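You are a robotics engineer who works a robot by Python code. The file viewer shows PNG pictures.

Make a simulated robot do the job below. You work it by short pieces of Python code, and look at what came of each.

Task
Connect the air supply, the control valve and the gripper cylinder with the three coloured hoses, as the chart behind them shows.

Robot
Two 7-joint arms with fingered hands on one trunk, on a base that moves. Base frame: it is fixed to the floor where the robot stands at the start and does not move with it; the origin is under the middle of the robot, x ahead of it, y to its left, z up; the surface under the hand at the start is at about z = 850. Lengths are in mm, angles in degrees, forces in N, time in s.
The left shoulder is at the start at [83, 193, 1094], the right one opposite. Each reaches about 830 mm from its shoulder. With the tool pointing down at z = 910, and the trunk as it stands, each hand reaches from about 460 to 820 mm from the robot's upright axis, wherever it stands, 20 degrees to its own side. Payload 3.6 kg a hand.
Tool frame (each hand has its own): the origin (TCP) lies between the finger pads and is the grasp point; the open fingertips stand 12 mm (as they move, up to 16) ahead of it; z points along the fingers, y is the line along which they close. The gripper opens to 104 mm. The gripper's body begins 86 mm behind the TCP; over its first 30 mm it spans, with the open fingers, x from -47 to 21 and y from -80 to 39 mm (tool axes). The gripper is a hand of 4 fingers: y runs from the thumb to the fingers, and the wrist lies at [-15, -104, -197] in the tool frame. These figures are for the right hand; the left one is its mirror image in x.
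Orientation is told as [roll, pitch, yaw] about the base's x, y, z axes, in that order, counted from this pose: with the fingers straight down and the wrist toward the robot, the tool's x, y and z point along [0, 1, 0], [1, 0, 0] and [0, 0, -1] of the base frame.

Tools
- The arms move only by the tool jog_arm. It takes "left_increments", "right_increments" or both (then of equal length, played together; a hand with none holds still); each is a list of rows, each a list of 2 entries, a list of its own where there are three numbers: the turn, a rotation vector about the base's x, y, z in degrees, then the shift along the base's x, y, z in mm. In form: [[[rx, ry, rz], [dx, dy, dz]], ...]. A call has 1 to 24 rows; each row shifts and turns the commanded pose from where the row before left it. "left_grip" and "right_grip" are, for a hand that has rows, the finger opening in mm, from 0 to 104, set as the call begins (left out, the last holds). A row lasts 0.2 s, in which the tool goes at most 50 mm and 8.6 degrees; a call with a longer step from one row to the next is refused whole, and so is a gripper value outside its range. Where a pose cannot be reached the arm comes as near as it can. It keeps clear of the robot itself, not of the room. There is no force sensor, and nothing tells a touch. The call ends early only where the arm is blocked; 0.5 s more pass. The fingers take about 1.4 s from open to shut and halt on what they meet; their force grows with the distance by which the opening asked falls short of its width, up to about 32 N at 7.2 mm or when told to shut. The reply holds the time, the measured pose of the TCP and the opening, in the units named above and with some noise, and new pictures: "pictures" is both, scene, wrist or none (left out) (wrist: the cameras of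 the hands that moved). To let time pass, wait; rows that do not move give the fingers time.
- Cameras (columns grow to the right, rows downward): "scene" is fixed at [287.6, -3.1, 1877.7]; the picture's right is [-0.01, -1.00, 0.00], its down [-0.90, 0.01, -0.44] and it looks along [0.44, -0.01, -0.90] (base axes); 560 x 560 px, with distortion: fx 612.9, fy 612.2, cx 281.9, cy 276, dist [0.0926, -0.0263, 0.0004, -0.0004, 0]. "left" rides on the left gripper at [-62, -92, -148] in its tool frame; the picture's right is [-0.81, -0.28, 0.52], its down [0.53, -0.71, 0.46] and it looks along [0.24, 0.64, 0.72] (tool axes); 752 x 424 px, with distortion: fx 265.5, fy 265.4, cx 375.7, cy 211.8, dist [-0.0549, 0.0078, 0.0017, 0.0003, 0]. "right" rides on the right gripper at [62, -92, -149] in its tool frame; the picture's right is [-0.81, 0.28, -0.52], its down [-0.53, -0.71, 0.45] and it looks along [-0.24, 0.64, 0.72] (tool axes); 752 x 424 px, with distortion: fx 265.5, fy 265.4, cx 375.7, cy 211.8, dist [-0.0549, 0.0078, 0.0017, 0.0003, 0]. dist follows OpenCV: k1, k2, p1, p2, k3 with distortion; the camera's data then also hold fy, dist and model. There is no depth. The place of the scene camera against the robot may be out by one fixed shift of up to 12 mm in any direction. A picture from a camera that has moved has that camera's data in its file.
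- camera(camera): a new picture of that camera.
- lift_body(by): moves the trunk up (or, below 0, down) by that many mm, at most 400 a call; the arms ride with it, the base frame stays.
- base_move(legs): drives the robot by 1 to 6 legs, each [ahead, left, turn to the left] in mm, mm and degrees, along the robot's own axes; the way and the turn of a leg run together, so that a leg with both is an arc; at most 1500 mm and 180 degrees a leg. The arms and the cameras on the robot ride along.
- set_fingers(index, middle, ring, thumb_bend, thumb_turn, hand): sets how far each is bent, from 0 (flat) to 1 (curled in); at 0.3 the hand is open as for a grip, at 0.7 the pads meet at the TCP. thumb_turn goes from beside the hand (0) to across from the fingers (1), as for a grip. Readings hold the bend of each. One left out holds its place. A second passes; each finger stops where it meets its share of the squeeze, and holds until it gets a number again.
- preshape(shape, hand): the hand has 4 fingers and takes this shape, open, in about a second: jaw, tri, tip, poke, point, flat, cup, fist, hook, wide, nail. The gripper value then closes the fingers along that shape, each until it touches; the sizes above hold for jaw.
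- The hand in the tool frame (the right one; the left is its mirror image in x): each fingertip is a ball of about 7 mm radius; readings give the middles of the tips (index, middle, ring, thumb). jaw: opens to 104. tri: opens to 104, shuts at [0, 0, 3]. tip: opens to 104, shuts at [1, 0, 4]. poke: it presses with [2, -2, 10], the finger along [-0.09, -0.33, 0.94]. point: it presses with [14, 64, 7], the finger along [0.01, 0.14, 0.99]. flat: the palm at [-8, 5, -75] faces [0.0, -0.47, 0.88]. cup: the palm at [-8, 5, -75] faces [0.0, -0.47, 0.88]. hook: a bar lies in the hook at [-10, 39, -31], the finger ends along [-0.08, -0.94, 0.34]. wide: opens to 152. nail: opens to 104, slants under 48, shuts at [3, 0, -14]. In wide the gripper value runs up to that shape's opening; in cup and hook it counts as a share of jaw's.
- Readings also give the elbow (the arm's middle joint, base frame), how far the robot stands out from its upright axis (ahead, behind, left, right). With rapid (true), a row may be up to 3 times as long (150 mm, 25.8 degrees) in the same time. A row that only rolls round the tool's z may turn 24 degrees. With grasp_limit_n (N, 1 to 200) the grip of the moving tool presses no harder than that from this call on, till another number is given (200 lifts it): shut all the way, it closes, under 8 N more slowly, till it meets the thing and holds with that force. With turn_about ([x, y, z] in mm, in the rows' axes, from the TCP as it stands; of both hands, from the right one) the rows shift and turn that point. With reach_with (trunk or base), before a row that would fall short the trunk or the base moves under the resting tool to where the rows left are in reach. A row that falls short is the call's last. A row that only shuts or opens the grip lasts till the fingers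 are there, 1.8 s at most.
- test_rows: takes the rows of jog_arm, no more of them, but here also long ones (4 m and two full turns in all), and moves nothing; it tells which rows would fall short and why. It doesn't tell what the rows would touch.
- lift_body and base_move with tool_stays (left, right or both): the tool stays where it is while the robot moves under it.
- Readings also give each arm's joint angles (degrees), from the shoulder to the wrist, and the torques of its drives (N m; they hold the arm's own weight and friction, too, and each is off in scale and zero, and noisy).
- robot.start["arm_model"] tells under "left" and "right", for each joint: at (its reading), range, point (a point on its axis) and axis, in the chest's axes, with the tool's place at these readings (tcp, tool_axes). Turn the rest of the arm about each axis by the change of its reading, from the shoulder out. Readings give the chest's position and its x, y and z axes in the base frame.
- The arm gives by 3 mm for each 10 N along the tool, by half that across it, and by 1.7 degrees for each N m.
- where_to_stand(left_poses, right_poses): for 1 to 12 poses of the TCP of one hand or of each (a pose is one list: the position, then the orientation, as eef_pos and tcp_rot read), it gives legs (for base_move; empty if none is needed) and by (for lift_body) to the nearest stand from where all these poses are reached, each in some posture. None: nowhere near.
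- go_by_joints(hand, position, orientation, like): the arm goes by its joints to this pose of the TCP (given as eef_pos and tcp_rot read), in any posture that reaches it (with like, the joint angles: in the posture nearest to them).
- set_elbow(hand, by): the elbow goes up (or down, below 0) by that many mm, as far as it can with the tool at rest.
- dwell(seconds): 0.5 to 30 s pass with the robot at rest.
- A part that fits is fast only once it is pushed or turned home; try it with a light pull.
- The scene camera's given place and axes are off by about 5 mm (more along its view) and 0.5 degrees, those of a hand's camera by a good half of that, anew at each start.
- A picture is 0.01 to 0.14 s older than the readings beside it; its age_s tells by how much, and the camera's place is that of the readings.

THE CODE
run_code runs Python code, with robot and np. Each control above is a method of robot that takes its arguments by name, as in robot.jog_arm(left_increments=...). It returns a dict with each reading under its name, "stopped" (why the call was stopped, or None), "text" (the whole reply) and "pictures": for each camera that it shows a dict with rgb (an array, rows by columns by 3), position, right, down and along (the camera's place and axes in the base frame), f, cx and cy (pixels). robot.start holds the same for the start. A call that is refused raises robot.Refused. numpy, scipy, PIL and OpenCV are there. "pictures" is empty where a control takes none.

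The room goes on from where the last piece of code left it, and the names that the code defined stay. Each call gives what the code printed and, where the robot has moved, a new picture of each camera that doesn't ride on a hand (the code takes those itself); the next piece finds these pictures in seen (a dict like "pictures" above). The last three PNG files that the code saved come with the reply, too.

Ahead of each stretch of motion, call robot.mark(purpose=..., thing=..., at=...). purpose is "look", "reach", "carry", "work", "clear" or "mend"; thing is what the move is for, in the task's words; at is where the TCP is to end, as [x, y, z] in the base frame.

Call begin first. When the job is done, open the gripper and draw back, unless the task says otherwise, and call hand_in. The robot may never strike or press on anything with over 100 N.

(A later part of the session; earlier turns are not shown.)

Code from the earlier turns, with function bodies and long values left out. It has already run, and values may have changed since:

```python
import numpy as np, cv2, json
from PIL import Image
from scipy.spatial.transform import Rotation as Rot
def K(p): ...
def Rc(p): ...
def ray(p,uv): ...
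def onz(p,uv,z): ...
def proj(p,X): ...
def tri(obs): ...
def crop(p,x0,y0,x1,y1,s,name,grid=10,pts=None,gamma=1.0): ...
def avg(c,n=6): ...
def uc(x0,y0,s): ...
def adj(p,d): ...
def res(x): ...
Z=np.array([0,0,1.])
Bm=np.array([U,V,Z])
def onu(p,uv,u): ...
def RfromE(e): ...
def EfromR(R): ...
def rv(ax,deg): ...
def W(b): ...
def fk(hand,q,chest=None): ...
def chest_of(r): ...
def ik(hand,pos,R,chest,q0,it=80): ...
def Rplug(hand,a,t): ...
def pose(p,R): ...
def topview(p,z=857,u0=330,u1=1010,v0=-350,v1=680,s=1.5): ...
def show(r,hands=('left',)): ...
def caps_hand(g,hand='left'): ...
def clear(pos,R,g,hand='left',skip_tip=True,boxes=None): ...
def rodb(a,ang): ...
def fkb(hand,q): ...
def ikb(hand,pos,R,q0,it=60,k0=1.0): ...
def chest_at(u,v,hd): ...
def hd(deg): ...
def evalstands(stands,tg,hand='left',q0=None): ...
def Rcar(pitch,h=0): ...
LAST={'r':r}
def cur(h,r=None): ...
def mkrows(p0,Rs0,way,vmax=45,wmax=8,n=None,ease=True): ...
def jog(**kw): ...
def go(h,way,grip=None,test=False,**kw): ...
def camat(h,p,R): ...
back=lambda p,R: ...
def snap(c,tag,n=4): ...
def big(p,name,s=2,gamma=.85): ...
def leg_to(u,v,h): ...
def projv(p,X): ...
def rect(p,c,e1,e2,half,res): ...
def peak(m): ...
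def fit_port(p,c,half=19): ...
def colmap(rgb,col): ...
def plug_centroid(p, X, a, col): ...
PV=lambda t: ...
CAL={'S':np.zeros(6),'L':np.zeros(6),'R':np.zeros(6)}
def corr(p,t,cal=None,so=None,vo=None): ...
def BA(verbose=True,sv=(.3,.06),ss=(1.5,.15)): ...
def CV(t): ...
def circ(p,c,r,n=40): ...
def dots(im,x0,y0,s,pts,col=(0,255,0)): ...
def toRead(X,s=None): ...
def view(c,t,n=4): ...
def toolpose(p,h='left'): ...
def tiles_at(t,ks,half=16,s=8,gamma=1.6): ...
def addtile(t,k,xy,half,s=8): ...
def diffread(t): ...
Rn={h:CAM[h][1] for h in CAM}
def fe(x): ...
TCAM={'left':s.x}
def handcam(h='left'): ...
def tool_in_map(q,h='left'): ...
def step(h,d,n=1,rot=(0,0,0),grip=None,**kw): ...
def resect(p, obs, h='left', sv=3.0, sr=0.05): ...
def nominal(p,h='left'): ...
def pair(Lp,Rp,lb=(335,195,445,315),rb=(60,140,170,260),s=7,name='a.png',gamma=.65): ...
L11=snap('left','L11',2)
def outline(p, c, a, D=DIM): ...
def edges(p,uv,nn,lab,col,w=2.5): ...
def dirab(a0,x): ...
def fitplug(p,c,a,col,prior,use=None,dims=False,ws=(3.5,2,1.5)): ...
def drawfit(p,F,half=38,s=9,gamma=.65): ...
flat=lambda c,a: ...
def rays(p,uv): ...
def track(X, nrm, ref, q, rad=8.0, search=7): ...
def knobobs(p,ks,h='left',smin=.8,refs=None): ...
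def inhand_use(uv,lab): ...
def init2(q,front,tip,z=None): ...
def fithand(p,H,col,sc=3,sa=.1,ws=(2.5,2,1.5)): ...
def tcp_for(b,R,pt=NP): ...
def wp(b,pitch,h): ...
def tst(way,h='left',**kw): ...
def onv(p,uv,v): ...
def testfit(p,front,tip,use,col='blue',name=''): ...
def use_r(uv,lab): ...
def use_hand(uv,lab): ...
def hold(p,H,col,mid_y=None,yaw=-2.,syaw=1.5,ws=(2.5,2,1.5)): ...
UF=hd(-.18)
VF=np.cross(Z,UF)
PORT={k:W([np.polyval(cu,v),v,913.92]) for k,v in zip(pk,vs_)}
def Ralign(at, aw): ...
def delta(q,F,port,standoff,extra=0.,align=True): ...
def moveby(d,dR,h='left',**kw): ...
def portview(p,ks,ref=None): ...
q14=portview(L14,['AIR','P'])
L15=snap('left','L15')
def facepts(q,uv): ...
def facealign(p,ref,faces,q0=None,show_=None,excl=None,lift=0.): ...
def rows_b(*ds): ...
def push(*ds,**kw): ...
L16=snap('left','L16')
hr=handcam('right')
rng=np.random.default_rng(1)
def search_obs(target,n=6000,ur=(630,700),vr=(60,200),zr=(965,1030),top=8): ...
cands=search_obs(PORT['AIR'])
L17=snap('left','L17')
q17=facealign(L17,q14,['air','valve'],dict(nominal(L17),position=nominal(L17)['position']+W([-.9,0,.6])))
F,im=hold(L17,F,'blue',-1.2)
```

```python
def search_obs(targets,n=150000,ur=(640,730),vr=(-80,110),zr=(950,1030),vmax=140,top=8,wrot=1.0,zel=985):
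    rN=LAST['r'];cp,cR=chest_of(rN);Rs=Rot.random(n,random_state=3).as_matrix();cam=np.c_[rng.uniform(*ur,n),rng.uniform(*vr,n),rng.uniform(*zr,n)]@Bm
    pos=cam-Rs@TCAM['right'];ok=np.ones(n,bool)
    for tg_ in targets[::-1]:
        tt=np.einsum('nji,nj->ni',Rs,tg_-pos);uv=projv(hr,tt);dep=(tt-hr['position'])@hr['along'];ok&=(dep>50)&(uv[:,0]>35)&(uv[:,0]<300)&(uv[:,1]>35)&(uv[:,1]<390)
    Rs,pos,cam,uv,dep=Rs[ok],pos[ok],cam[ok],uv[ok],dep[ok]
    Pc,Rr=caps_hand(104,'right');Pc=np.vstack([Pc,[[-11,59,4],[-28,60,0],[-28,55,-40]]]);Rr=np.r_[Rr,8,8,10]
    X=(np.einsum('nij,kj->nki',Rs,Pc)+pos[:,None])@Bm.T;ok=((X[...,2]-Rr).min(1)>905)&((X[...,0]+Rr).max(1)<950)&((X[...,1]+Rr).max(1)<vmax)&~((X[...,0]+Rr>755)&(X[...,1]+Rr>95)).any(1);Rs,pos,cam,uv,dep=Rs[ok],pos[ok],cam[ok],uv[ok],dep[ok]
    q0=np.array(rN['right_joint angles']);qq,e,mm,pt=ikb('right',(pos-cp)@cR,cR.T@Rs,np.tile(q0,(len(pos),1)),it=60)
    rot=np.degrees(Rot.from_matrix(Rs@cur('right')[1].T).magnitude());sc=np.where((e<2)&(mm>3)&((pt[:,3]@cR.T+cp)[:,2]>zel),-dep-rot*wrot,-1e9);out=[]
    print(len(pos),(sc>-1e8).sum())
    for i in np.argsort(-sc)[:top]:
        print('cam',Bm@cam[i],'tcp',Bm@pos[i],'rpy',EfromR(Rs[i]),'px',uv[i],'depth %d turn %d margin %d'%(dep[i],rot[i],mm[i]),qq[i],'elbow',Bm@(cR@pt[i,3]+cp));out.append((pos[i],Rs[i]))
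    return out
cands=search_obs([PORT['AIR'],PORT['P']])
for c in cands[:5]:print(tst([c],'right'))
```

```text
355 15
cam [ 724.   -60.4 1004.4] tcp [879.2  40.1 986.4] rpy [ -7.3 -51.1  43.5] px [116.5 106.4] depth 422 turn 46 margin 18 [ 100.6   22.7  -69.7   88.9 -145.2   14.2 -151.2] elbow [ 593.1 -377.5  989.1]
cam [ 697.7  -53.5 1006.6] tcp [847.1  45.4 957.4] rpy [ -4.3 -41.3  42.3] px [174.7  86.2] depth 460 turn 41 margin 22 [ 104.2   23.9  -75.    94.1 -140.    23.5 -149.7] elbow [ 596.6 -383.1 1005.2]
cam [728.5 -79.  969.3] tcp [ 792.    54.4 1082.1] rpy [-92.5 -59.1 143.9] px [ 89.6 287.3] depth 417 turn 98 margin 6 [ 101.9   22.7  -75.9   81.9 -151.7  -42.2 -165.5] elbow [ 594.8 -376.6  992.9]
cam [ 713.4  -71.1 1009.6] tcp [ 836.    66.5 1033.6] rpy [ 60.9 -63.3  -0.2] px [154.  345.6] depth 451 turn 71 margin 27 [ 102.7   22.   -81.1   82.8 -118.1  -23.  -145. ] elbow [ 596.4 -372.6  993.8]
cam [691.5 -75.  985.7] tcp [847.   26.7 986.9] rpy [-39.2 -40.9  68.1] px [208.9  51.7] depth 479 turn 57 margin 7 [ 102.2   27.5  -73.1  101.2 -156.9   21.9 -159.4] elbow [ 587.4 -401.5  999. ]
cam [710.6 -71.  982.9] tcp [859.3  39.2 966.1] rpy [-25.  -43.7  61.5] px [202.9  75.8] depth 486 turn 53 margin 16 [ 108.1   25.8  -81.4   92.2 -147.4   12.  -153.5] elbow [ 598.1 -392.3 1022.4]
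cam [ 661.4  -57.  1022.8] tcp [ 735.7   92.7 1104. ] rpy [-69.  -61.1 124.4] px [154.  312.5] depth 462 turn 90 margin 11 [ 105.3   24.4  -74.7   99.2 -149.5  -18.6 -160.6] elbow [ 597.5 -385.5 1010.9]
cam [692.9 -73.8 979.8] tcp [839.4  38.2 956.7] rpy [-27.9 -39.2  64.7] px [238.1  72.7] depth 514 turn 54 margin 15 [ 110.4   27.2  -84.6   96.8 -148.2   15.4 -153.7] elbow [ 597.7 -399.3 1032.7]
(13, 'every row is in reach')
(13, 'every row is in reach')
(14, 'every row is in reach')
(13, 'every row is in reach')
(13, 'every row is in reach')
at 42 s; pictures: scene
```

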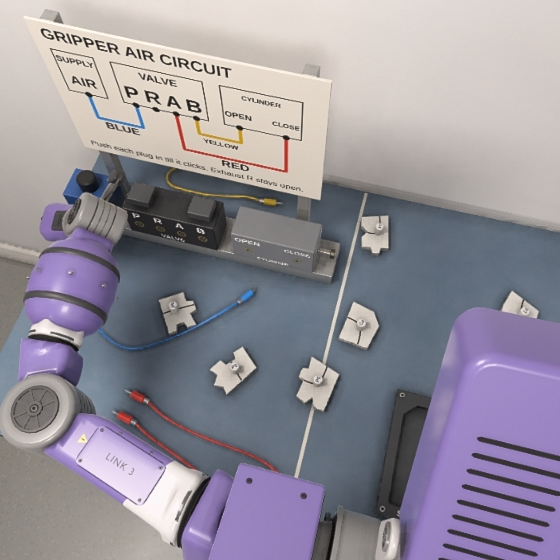

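```python
def refine_obs(c0,targets,vmax=125,n=20000,ur=(690,730),vr=(-60,110),zr=(975,1030),top=5,sig=22):
    rN=LAST['r'];cp,cR=chest_of(rN);Rs=Rot.from_rotvec(np.radians(rng.normal(0,sig,(n,3)))).as_matrix()@c0[1];cam=np.c_[rng.uniform(*ur,n),rng.uniform(*vr,n),rng.uniform(*zr,n)]@Bm
    pos=cam-Rs@TCAM['right'];ok=np.ones(n,bool)
    for tg_ in targets[::-1]:
        tt=np.einsum('nji,nj->ni',Rs,tg_-pos);uv=projv(hr,tt);dep=(tt-hr['position'])@hr['along'];ok&=(dep>50)&(uv[:,0]>45)&(uv[:,0]<300)&(uv[:,1]>55)&(uv[:,1]<370)
    Rs,pos,cam,uv,dep=Rs[ok],pos[ok],cam[ok],uv[ok],dep[ok]
    Pc,Rr=caps_hand(104,'right');Pc=np.vstack([Pc,[[-11,59,4],[-28,60,0],[-28,55,-40]]]);Rr=np.r_[Rr,8,8,10]
    X=(np.einsum('nij,kj->nki',Rs,Pc)+pos[:,None])@Bm.T;ok=((X[...,2]-Rr).min(1)>915)&((X[...,0]+Rr).max(1)<950)&((X[...,1]+Rr).max(1)<vmax)&~((X[...,0]+Rr>755)&(X[...,1]+Rr>95)&(X[...,2]-Rr<975)).any(1);Rs,pos,cam,uv,dep=Rs[ok],pos[ok],cam[ok],uv[ok],dep[ok]
    q0=np.array(rN['right_joint angles']);qq,e,mm,pt=ikb('right',(pos-cp)@cR,cR.T@Rs,np.tile(q0,(len(pos),1)),it=60)
    rot=np.degrees(Rot.from_matrix(Rs@cur('right')[1].T).magnitude());sc=np.where((e<2)&(mm>5)&((pt[:,3]@cR.T+cp)[:,2]>980),-dep-rot*.5,-1e9);out=[]
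    for i in np.argsort(-sc)[:top]:
        print('cam',Bm@cam[i],'tcp',Bm@pos[i],'rpy',EfromR(Rs[i]),'px',uv[i],'depth %d turn %d margin %d'%(dep[i],rot[i],mm[i]),qq[i],'elbow',Bm@(cR@pt[i,3]+cp));out.append((pos[i],Rs[i]))
    return out
cs=refine_obs(cands[0],[PORT['AIR'],PORT['P']])
# obstacles, shifted into the refined map
BOX=dict(wall=([990,-2000,0],[1200,2000,3000]),wrail=([982,-2000,0],[1200,2000,880]),post=([847,173,850],[871,197,1278]),chart=([842,154,1008],[849,574,1278]),
 cyl=([770,146,850],[829,294,957]),valve=([770,324,850],[829,490,983]),air=([771,521,850],[829,601,993]),rail=([770,109,850],[847,616,879]),rod=([788,113,902],[812,146,926]),
 piece=([838,18,850],[935,82,863]),knob=([888,38,850],[905,54,885]))
def pathclear(h,way,g=104,n=30):
    p0,R0_=cur(h);rows=mkrows(p0,R0_,way,n=n,ease=False);p,R=p0.copy(),R0_.copy();m={}
    for w,d in rows:
        p=p+d;R=Rot.from_rotvec(w,degrees=True).as_matrix()@R
        for k,v in clear(p,R,g,h).items():m[k]=min(m.get(k,1e9),round(float(v)))
    return m
for c in cs[:3]:print(tst([c],'right'),pathclear('right',[c]))
```

```text
cam [ 706.2  -20.5 1026.7] tcp [868.1  66.6 999.6] rpy [-10.7 -46.8  41.8] px [109.9  84.9] depth 386 turn 42 margin 11 [  98.9   16.5  -64.1   92.2 -152.3   29.7 -150.5] elbow [ 598.5 -346.   980.3]
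cam [ 729.8  -18.  1025.8] tcp [ 881.8   87.7 1010.2] rpy [  6.3 -54.8  33.6] px [ 88.6 168.8] depth 387 turn 48 margin 20 [  99.2   14.2  -65.3   82.3 -143.7   13.3 -149.5] elbow [ 601.1 -333.1  980.4]
cam [ 727.2  -57.2 1023.8] tcp [ 889.6   32.7 1013.9] rpy [-21.2 -48.5  50.8] px [101.8  61.4] depth 392 turn 47 margin 13 [ 103.5   22.4  -68.6   90.8 -150.4   20.9 -153. ] elbow [ 598.6 -376.  1003.9]
cam [ 728.9  -31.7 1029.6] tcp [ 856.9   87.8 1091.7] rpy [-53.4 -62.5  91.6] px [ 70.9 180. ] depth 382 turn 72 margin 10 [ 101.8   16.6  -65.7   85.4 -152.7   -4.2 -161.8] elbow [ 603.7 -345.8  994.2]
cam [ 727.2  -33.1 1029. ] tcp [ 874.    76.9 1058.8] rpy [-30.3 -60.2  66.3] px [ 82.2 148.8] depth 388 turn 60 margin 12 [ 100.7   17.   -64.7   86.6 -151.3    6.9 -157.6] elbow [ 601.3 -348.3  989.1]
(13, 'every row is in reach') {'wall': 91, 'wrail': 146, 'post': 65, 'chart': 55, 'cyl': 105, 'valve': 229, 'air': 418, 'rail': 98, 'rod': 83, 'piece': 84, 'knob': 73, 'table': 103}
(14, 'every row is in reach') {'wall': 77, 'wrail': 137, 'post': 59, 'chart': 58, 'cyl': 80, 'valve': 225, 'air': 409, 'rail': 86, 'rod': 69, 'piece': 89, 'knob': 73, 'table': 105}
(13, 'every row is in reach') {'wall': 75, 'wrail': 130, 'post': 99, 'chart': 89, 'cyl': 139, 'valve': 267, 'air': 454, 'rail': 137, 'rod': 130, 'piece': 99, 'knob': 85, 'table': 114}
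at 42 s; pictures: scene
```

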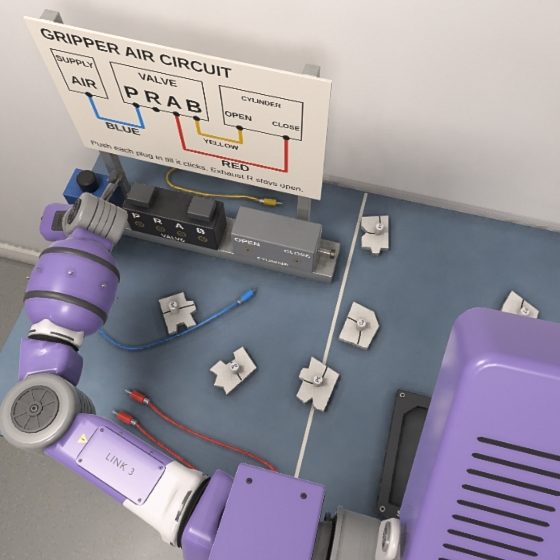

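```python
OBS=cs[0];rr_=mkrows(*cur('right'),[OBS]);rl=rows_b((-2,0,0),(-2,0,0))+rows_b((0,0,0))*(len(rr_)-2)
robot.mark(purpose='look',thing='blue hose plug at the AIR port, from the side',at=[float(x) for x in OBS[0]])
r=jog(left_increments=rl,right_increments=rr_)
R18=view('right','R18',6);L18=snap('left','L18');big(R18,'a.png')
q=nominal(R18,'right');c=np.round(projv(q,PORT['AIR'])).astype(int);print(c)
crop(R18,c[0]-45,max(0,c[1]-30),c[0]+45,c[1]+60,14,'b.png',10,gamma=.7)
```

```text
t 45.5 stopped None base [199.5, -143.4, -14.9] chest [261.9, -164.8, 1104.6]
left pos [862.5, 352.6, 903.8] bench [739.7 566.7 903.8] rot [-17.7, 0.3, 76.7] gap 5.2 bend [0.75, 1.0, 1.0, 0.5, 1.0]
  tips [[-4.0, 9.3, -12.3], [8.4, -2.9, -58.0], [24.8, -4.5, -65.0], [-5.2, -12.0, -15.5]] 
  q [105.2, 81.6, -70.5, 77.7, 49.6, -75.4, 98.1] tau [9.95, 5.57, 7.73, 0.31, -0.64, 0.48, 0.07] elbow [ 382.6  408.1 1079.8]
right pos [855.2, -163.1, 998.9] bench [868.   67.1 998.9] rot [-11.1, -46.4, 41.9] gap 103.6 bend [0.3, 0.3, 0.3, 0.3, 0.97]
  tips [[6.6, 58.2, 3.9], [-11.3, 58.8, 4.1], [-27.4, 58.9, -0.1], [-0.5, -59.1, 1.4]] 
  q [95.1, 14.5, -58.8, 92.0, -149.7, 32.1, -158.6] tau [16.53, -0.94, 6.58, 3.79, -0.38, -0.8, 0.09] elbow [ 591.1 -334.3  965.6]
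[111  82]
at 46 s; pictures: scene, a.png, b.png
```

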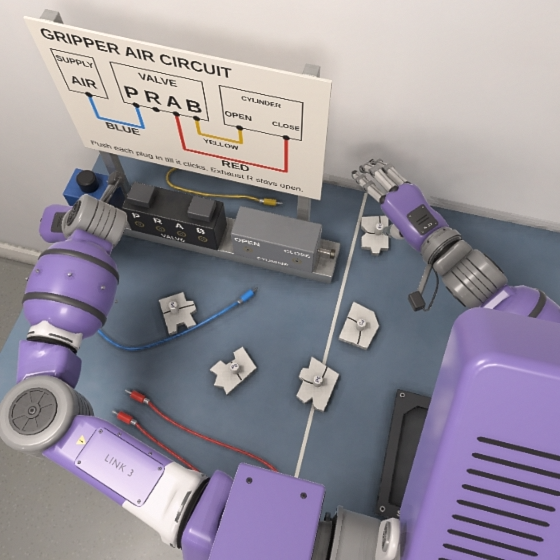

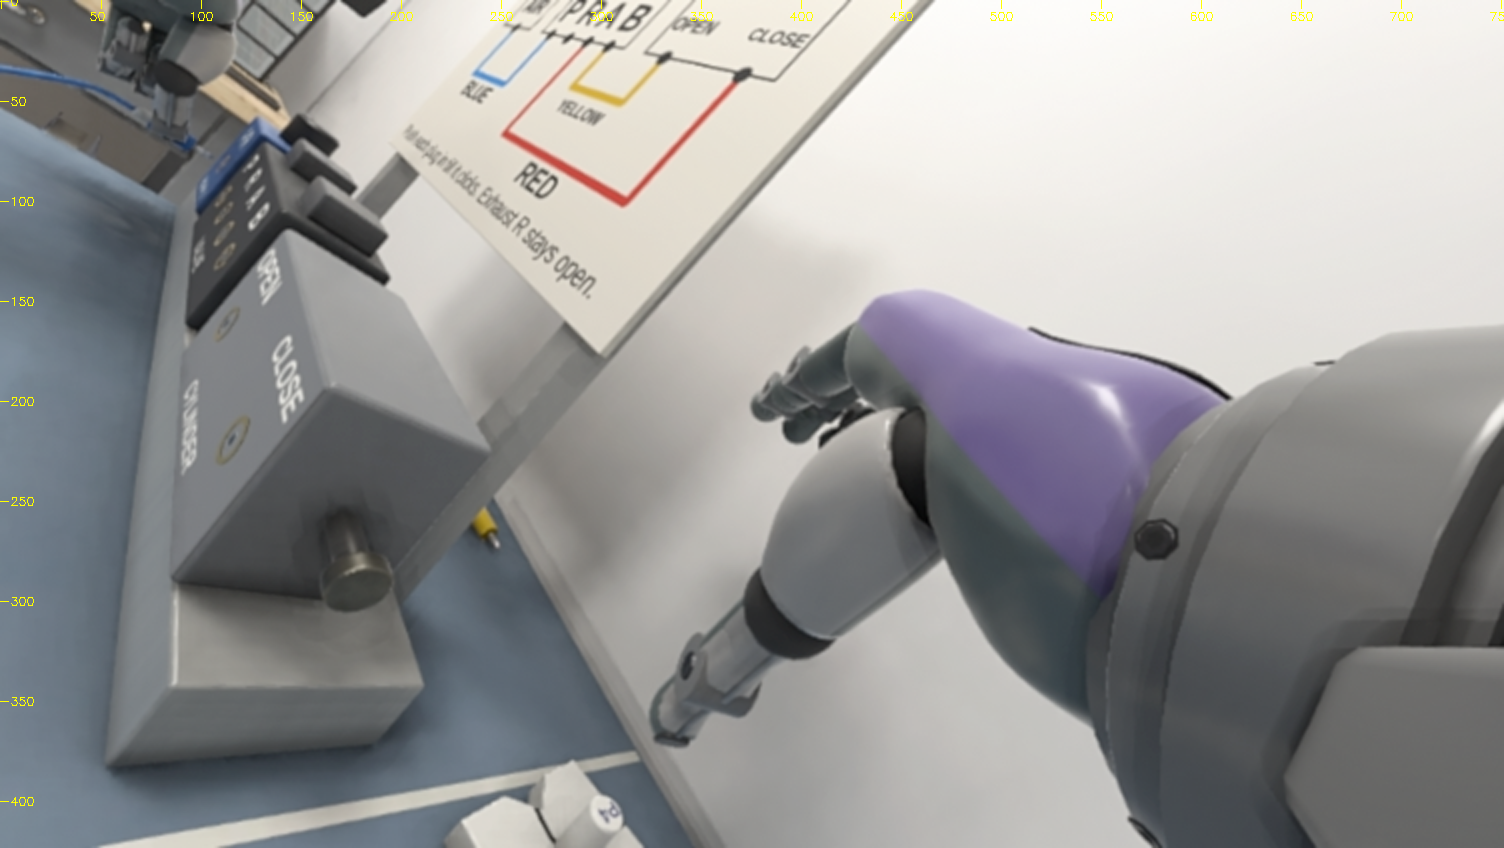

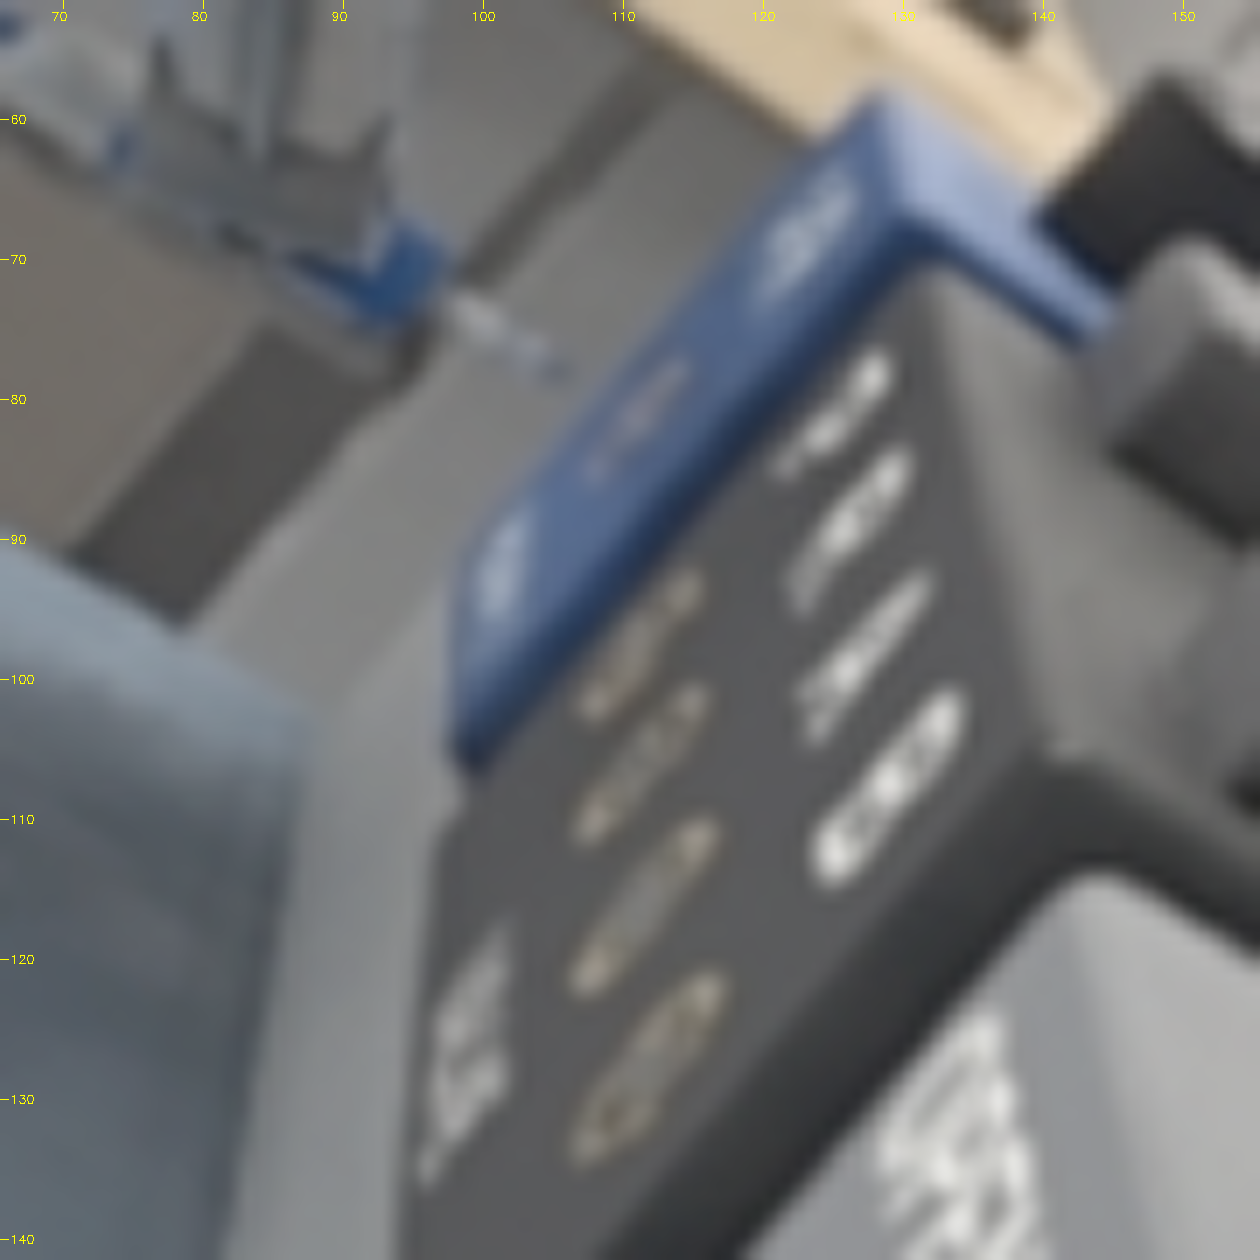

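```python
def sideview(p,ks=('AIR','P','R','A','B','OPEN','CLOSE'),q0=None,quiet=False):
    q=q0 or nominal(p,'right');q=dict(q,rgb=p['rgb'])
    for it in range(2):
        o=[];
        for k in ks:
            uv,s=port_img(q,PORT[k]);
            if s>.55:o.append((PORT[k],uv))
        q=resect(p,o,'right',sv=3.,sr=.08)
    if not quiet:print('side: n',len(o),'err',np.round(q['err'],2).tolist(),'vo',q['vo'])
    return q
def port_img(q,X,search=4):
    # ring drawn as this camera would see it, matched in the picture
    c=projv(q,X);an=np.linspace(0,2*np.pi,24);ring=projv(q,X+9*(np.cos(an)[:,None]*VF+np.sin(an)[:,None]*Z));h=int(np.abs(ring-c).max())+3;sub=5
    g=np.arange(-h*sub,h*sub+1)/sub;uv=np.stack(np.meshgrid(c[0]+g,c[1]+g),-1);d=rays(q,uv);Pw=q['position']+d*(((X-q['position'])@UF)/(d@UF))[...,None];rr=np.linalg.norm(Pw-X,axis=-1)
    tm=cv2.GaussianBlur(((rr>5.9)&(rr<8.3)).astype(np.float32),(0,0),1.0*sub);mask=cv2.dilate((rr<9).astype(np.uint8),cv2.getStructuringElement(cv2.MORPH_ELLIPSE,(4*sub+1,4*sub+1))).astype(np.float32)
    g2=np.arange(-(h+search)*sub,(h+search)*sub+1)/sub;u2=np.stack(np.meshgrid(c[0]+g2,c[1]+g2),-1).astype(np.float32)
    im=cv2.remap(colmap(q['rgb'],'yellow'),u2[...,0],u2[...,1],cv2.INTER_CUBIC,borderMode=cv2.BORDER_REPLICATE)
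    i,j,s=peak(np.nan_to_num(cv2.matchTemplate(im,tm,cv2.TM_CCOEFF_NORMED,mask=mask),nan=0,posinf=0,neginf=0));return c+np.array([j,i])/sub-search,float(s)
qR=sideview(R18)
def leftloc(p,ref,faces,port,dv):
    q=nominal(p);q=dict(q,position=q['position']+dv);q=facealign(p,ref,faces,q);uv,s=port_img(q,PORT[port]);print('ring',uv,'%.2f'%s,'expected',projv(q,PORT[port]));return q
q18=leftloc(L18,q14,['air','valve'],'AIR',W([-.6,.2,0]));F,im=hold(L18,F,'blue',-1.2,yaw=4,syaw=4);delta(q18,F,'AIR',0)
def sidecrop(qR,port,Fw=None,s=24,w=(24,20,10,10)):
    c=np.round(projv(qR,PORT[port])).astype(int);x0,y0=c[0]-w[0],c[1]-w[1];im=crop(qR,x0,y0,c[0]+w[2],c[1]+w[3],s,None,5,gamma=.7)
    im=np.clip((im.astype(float)-np.percentile(im,2))*235/(np.percentile(im,99.5)-np.percentile(im,2)),0,255).astype(np.uint8)
    dots(im,x0,y0,s,projv(qR,PORT[port]-np.arange(0,30,2)[:,None]*UF),(255,255,0))
    if Fw is not None:dots(im,x0,y0,s,outline(qR,*Fw)[0])
    return im
def inworld(q,F):
    a,b=tool_in_map(q);return a+b@F['c'],b@F['a']
Image.fromarray(np.hstack([sidecrop(qR,'AIR',inworld(q18,F)),np.pad(im,((0,144),(0,0),(0,0)))])).save('a.png')
```

```text
side: n 7 err [[-0.14, 0.2], [-0.33, -0.32], [0.21, 0.01], [0.19, -0.09], [0.08, 0.24], [0.14, -0.04], [-0.15, 0.0]] vo [ 0.1 -0.2 -0.5 -0.   0.   0. ]
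face match: shift [0.65, -0.24, -1.6] rms 8.2 n 3231 sd [0.06, 0.04, 0.34]
ring [424.1 238.8] 0.75 expected [424.3 238.2]
in hand: mid [ -2.8  -1.1 -10.9] tip [-27.3   0.4  -3.4] tilt 16.9 yaw 3.3 rms 0.14 n 34 tip px [414.2 240.7]
tip to hole (u,v,z) [6.62, -0.93, 0.28] pin heading 5.5 pitch 1.0
at 46 s; pictures: a.png
```

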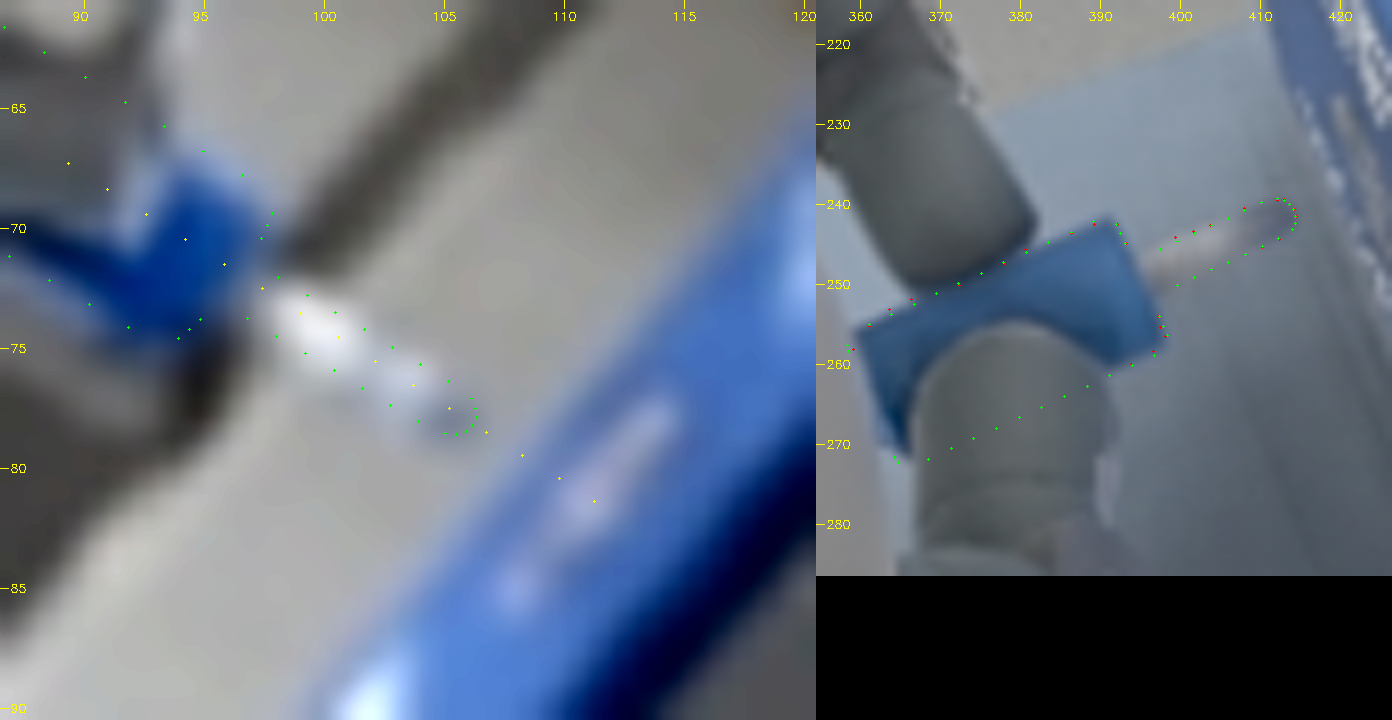

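```python
d,dR=delta(q18,F,'AIR',2.5,extra=1.);d=d+Z*.3-VF*.2;print(Bm@d,Rot.from_matrix(dR).as_rotvec(degrees=True))
robot.mark(purpose='work',thing='blue hose plug into the AIR port',at=[float(x) for x in cur('left')[0]+UF*20])
r=moveby(d,dR,n=3)
def topcrop(q,port,Fw=None,s=14,w=(40,22,10,28)):
    c=np.round(projv(q,PORT[port])).astype(int);x0,y0=c[0]-w[0],c[1]-w[1];im=crop(q,x0,y0,c[0]+w[2],c[1]+w[3],s,None,5,gamma=.7)
    im=np.clip((im.astype(float)-np.percentile(im,1))*235/(np.percentile(im,99.7)-np.percentile(im,1)),0,255).astype(np.uint8)
    dots(im,x0,y0,s,projv(q,PORT[port]-np.arange(0,30,2)[:,None]*UF),(255,255,0));an=np.linspace(0,2*np.pi,16,endpoint=False)
    dots(im,x0,y0,s,projv(q,PORT[port]+7.1*(np.cos(an)[:,None]*VF+np.sin(an)[:,None]*Z)),(255,0,0))
    if Fw is not None:dots(im,x0,y0,s,outline(q,*Fw)[0])
    return im
def hs(*ims):
    h=max(len(x) for x in ims);return np.hstack([np.pad(x,((0,h-len(x)),(0,0),(0,0))) for x in ims])
def check(port,col,ref,faces,dv,F,yaw=2,syaw=5,side=True,fit=True,name='a.png',ks=None):
    Lp=snap('left','Lx');q=leftloc(Lp,ref,faces,port,dv)
    if fit:F,_=hold(Lp,F,col,-1.2,yaw=yaw,syaw=syaw)
    delta(q,F,port,0);Fw=inworld(q,F);ims=[topcrop(q,port,Fw)]
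    global QR
    if side:Rp=snap('right','Rx',6);QR=sideview(Rp,q0=QR,quiet=True,**({'ks':ks} if ks else {}));ims.append(sidecrop(QR,port,Fw,s=23))
    Image.fromarray(hs(*ims)).save(name);return q,F
QR=qR
q19,F=check('AIR','blue',q14,['air','valve'],W([-.2,0,-.8]),F,yaw=3.3)
```

```text
tip to hole (u,v,z) [6.62, -0.93, 0.28] pin heading 5.5 pitch 1.0
[4.1 1.3 0.6] [ 0.1 -0.1 -5.5]
t 46.4 stopped None base [199.5, -143.4, -14.9] chest [261.9, -164.8, 1104.6]
left pos [866.0, 351.4, 905.2] bench [743.4 566.4 905.2] rot [-17.8, 0.1, 71.2] gap 5.2 bend [0.75, 1.0, 1.0, 0.5, 1.0]
  tips [[-4.0, 9.3, -12.3], [8.4, -2.9, -58.0], [24.8, -4.5, -65.0], [-5.2, -12.0, -15.5]] 
  q [104.7, 82.5, -70.1, 77.2, 51.7, -71.1, 92.2] tau [9.16, 5.54, 7.9, 0.63, -0.61, 0.51, 0.02] elbow [ 379.7  410.2 1083.8]
face match: shift [-0.99, -0.35, -0.41] rms 5.5 n 4082 sd [0.03, 0.03, 0.16]
ring [418.2 239.4] 0.84 expected [418.4 239.3]
in hand: mid [ -2.8  -1.  -10.9] tip [-27.    0.8  -2.7] tilt 18.5 yaw 4.2 rms 0.19 n 32 tip px [414.  240.8]
tip to hole (u,v,z) [3.09, 0.02, -0.64] pin heading 0.7 pitch -0.6
at 46 s; pictures: scene, a.png
```

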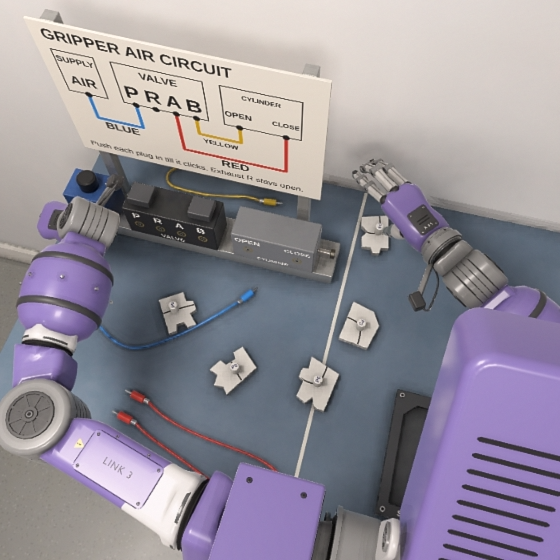

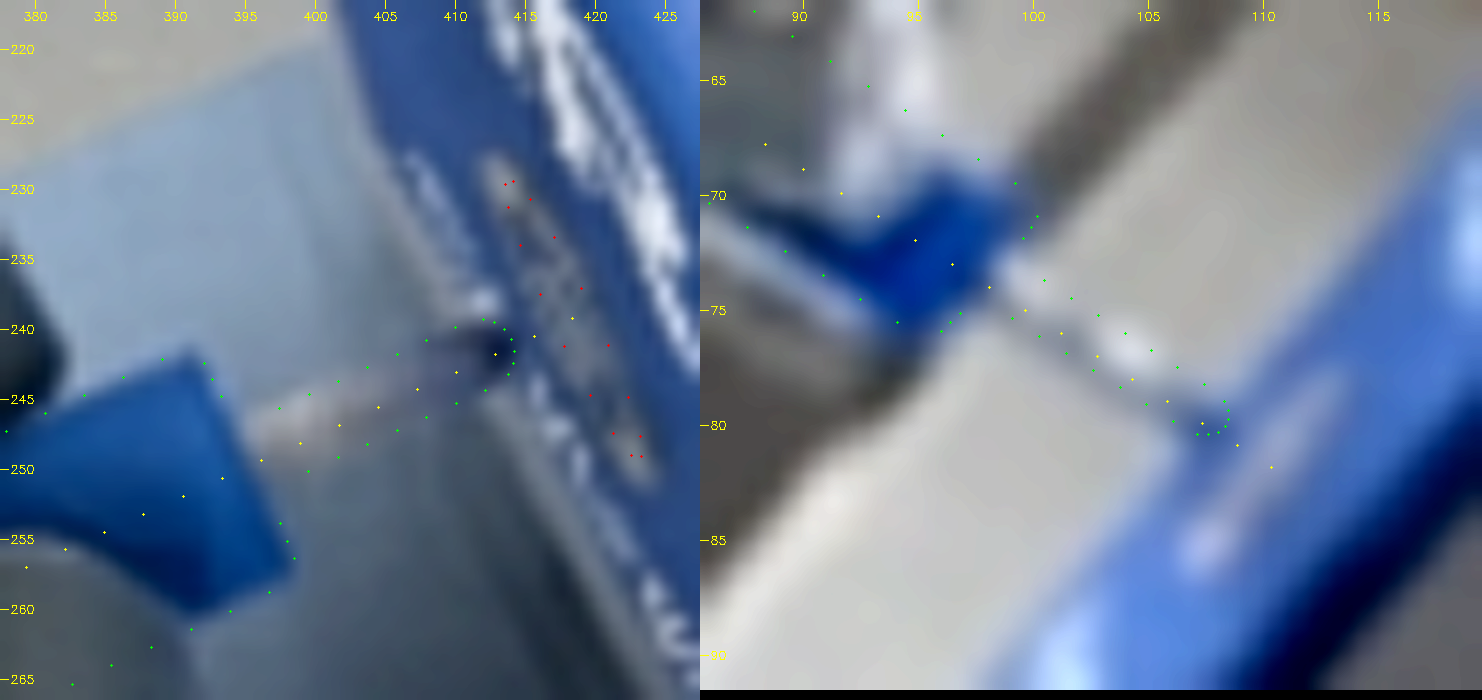

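```python
r=push((1.5,-.15,-.35),(1.5,0,0),(1.5,0,0),(1.3,0,0))
q20,F20=check('AIR','blue',q14,['air','valve'],W([-1,-.3,-1.2]),F,fit=False)
```

```text
t 47.4 stopped None base [199.5, -143.4, -14.9] chest [261.9, -164.9, 1104.6]
left pos [872.3, 351.6, 904.5] bench [749.4 568.3 904.5] rot [-17.8, 0.1, 71.2] gap 5.2 bend [0.75, 1.0, 1.0, 0.5, 1.0]
  tips [[-4.0, 9.3, -12.3], [8.4, -2.9, -58.0], [24.8, -4.5, -65.0], [-5.2, -12.0, -15.5]] 
  q [104.9, 81.5, -69.9, 75.9, 51.4, -71.1, 91.8] tau [10.26, 4.72, 8.09, 0.43, -0.71, 0.62, 0.02] elbow [ 382.2  407.5 1081.8]
  asked [5.8, -0.15, -0.35] went [6.03, 1.85, -0.7]
face match: shift [-0.44, 0.31, 0.41] rms 5.2 n 3214 sd [0.04, 0.03, 0.23]
ring [411.6 242.4] 0.77 expected [411.8 241.9]
tip to hole (u,v,z) [-1.67, -0.17, 0.13] pin heading 0.8 pitch -0.8
at 47 s; pictures: scene, a.png
```

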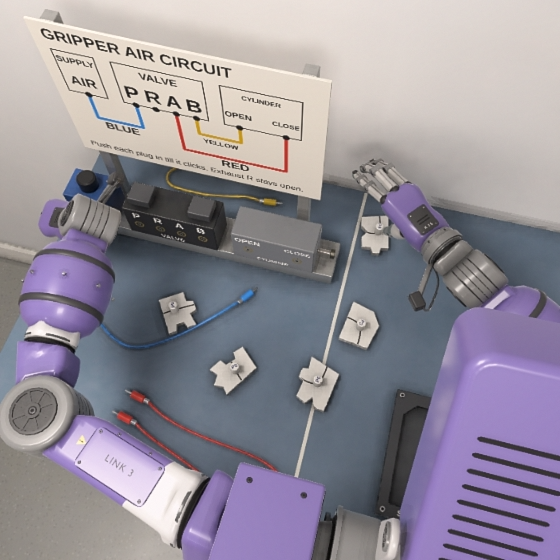

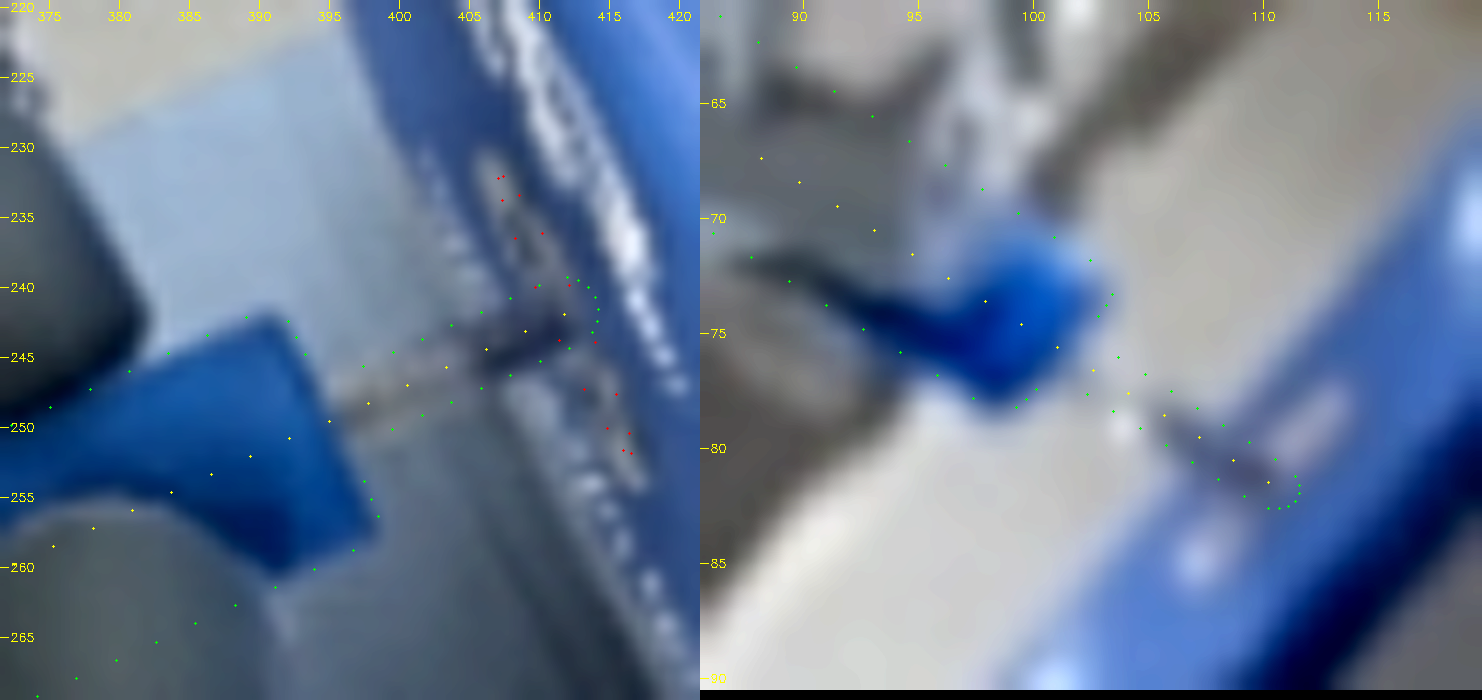

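```python
r=push((2,0,0),(2,0,0),(2,0,0),(1,0,0))
def gapcheck(port,col,ref,faces,dv,F,**kw):
    q,F2=check(port,col,ref,faces,dv,F,**kw);return q,F2
q21,F21=check('AIR','blue',q14,['air','valve'],W([-1.4,0,-.8]),F,fit=False)
```

```text
t 48.7 stopped None base [199.6, -143.4, -14.9] chest [261.6, -164.9, 1104.6]
left pos [878.3, 349.8, 904.3] bench [755.7 568.1 904.3] rot [-17.8, 0.1, 71.2] gap 5.7 bend [0.75, 1.0, 1.0, 0.5, 1.0]
  tips [[-4.0, 9.3, -12.3], [8.4, -2.9, -58.0], [24.8, -4.5, -65.0], [-2.2, -11.7, -14.9]] 
  q [105.2, 80.0, -69.6, 74.1, 51.0, -71.4, 91.2] tau [10.86, 3.68, 8.03, 1.01, -0.56, 1.03, 0.1] elbow [ 390.6  406.7 1075. ]
  asked [7, 0, 0] went [6.26, -0.16, -0.2]
face match: shift [1.23, -1.11, -1.51] rms 8.9 n 2084 sd [0.09, 0.07, 0.85]
ring [402.6 247.2] 0.65 expected [402.9 246.3]
tip to hole (u,v,z) [-8.19, -0.62, 0.49] pin heading 0.9 pitch -0.8
at 49 s; pictures: scene, a.png
```

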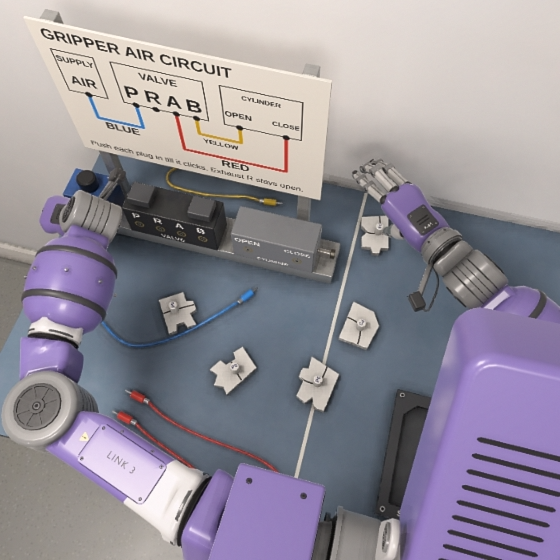

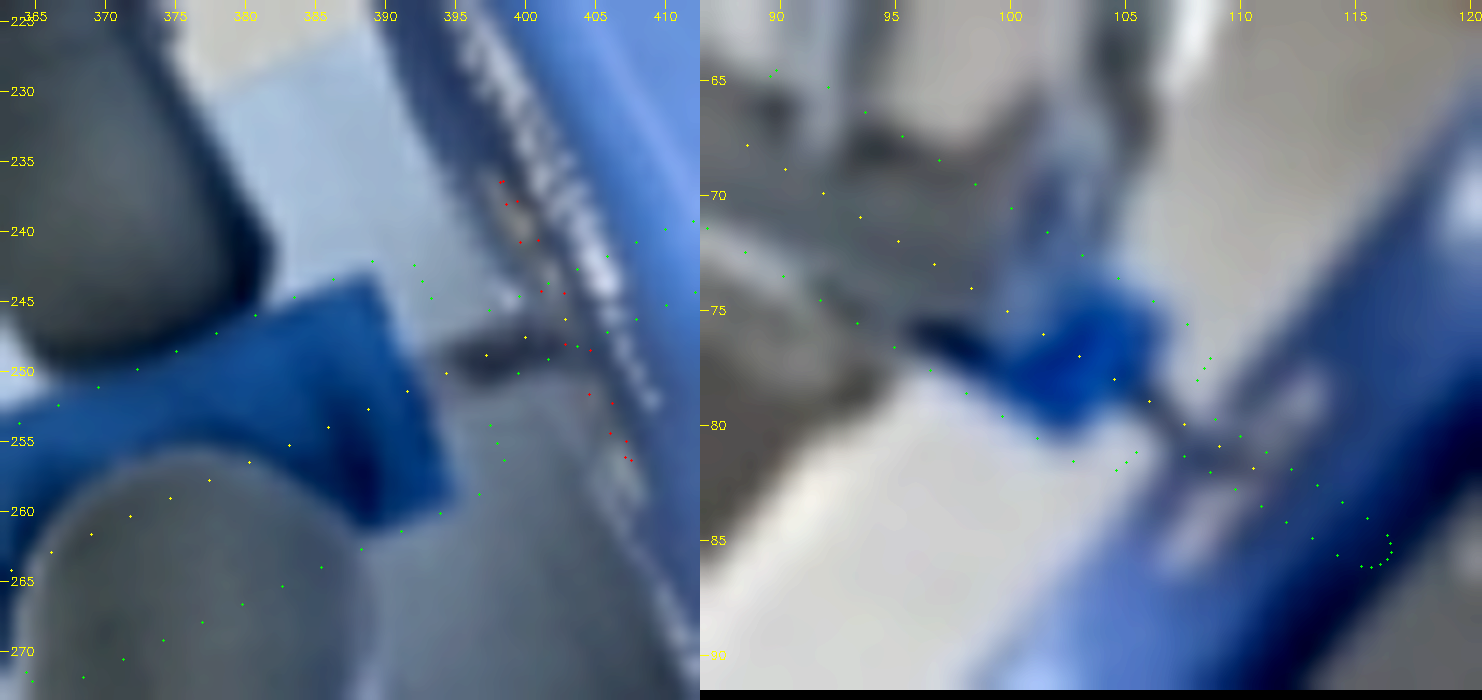

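```python
r=push((0,0,0),(0,0,0),(2,0,0),(2,0,0),(2,0,0),left_grip=0,grasp_limit_n=28)
def seat(name='a.png',port='AIR',side=True,box=(350,215,425,285)):
    Lp=snap('left','Lx',3);ims=[crop(Lp,*box,10,None,5,gamma=.6)]
    if side:Rp=snap('right','Rx',4);ims.append(sidecrop(dict(QR,rgb=Rp['rgb']),port,None,s=23))
    Image.fromarray(hs(*ims)).save(name);return Lp
Lp=seat()
```

```text
t 50.0 stopped None base [199.4, -143.4, -14.9] chest [261.6, -163.3, 1106.3]
left pos [880.5, 349.8, 904.3] bench [757.8 568.7 904.3] rot [-17.7, 0.1, 71.2] gap 5.0 bend [0.75, 1.0, 1.0, 0.5, 1.0]
  tips [[-4.0, 9.3, -12.3], [9.1, -2.9, -57.7], [25.0, -4.1, -65.1], [-2.2, -11.7, -14.9]] 
  q [105.3, 79.3, -69.4, 73.1, 50.7, -71.5, 90.9] tau [12.33, 0.95, 9.73, 1.4, -1.0, 2.77, 0.52] elbow [ 394.3  403.6 1078.2]
  asked [6, 0, 0] went [2.12, 0.58, 0.0]
at 50 s; pictures: scene, a.png
```

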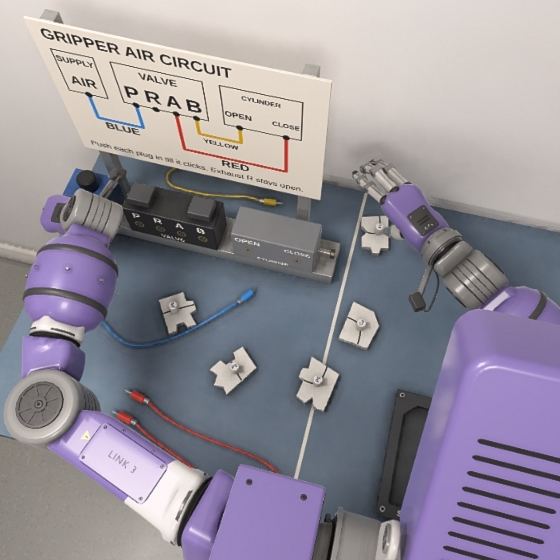

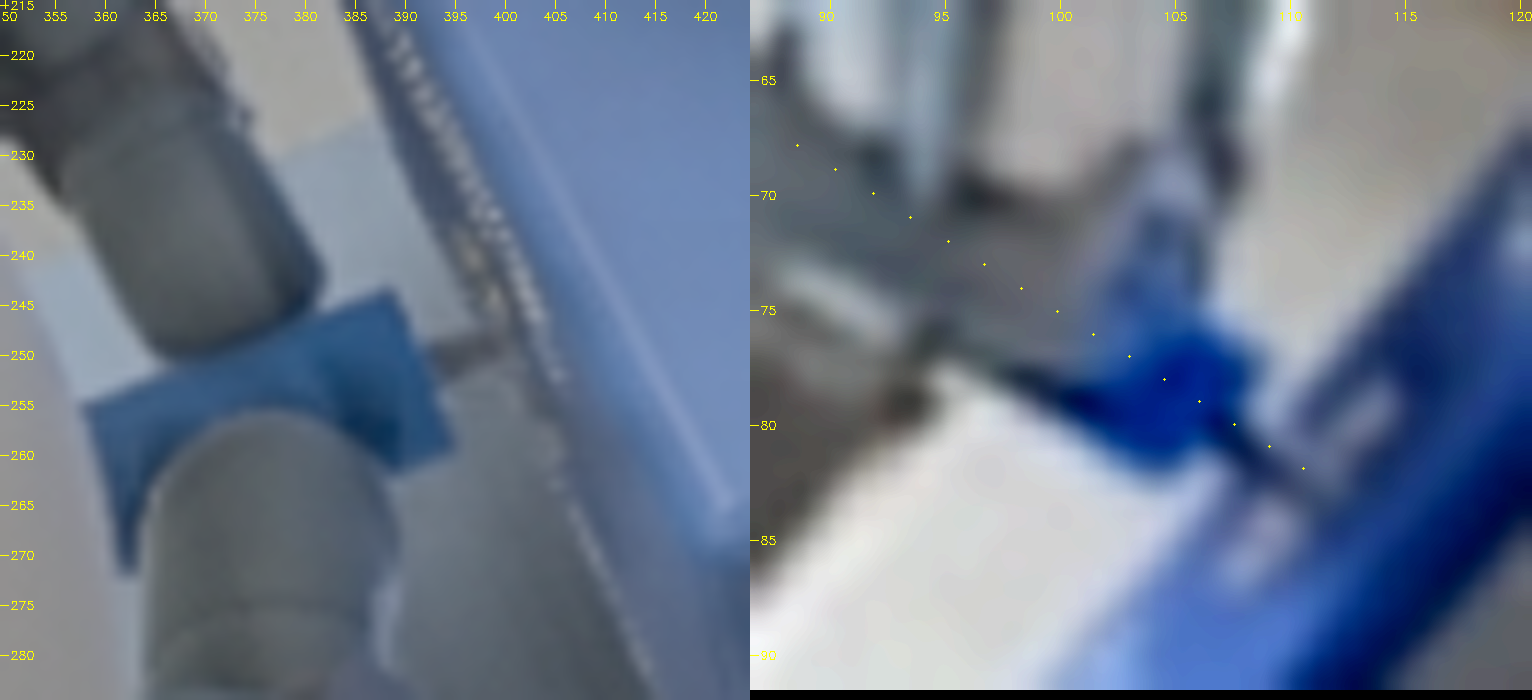

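```python
r=push((2,0,0),(2,0,0),(1,0,0))
Lp=seat()
```

```text
t 50.8 stopped None base [199.4, -143.4, -14.9] chest [261.2, -163.4, 1106.3]
left pos [882.6, 348.2, 904.4] bench [760.2 567.7 904.4] rot [-17.7, 0.0, 71.4] gap 4.7 bend [0.75, 1.0, 1.0, 0.5, 1.0]
  tips [[-4.1, 6.8, -14.1], [9.1, -2.9, -57.7], [25.0, -4.1, -65.1], [0.5, -12.6, -14.8]] 
  q [105.4, 78.4, -69.3, 72.1, 50.4, -71.6, 90.6] tau [13.57, 0.85, 10.01, 1.72, -1.21, 3.35, 0.51] elbow [ 400.1  403.2 1077.6]
  asked [5, 0, 0] went [2.45, -0.99, 0.1]
at 51 s; pictures: scene, a.png
```

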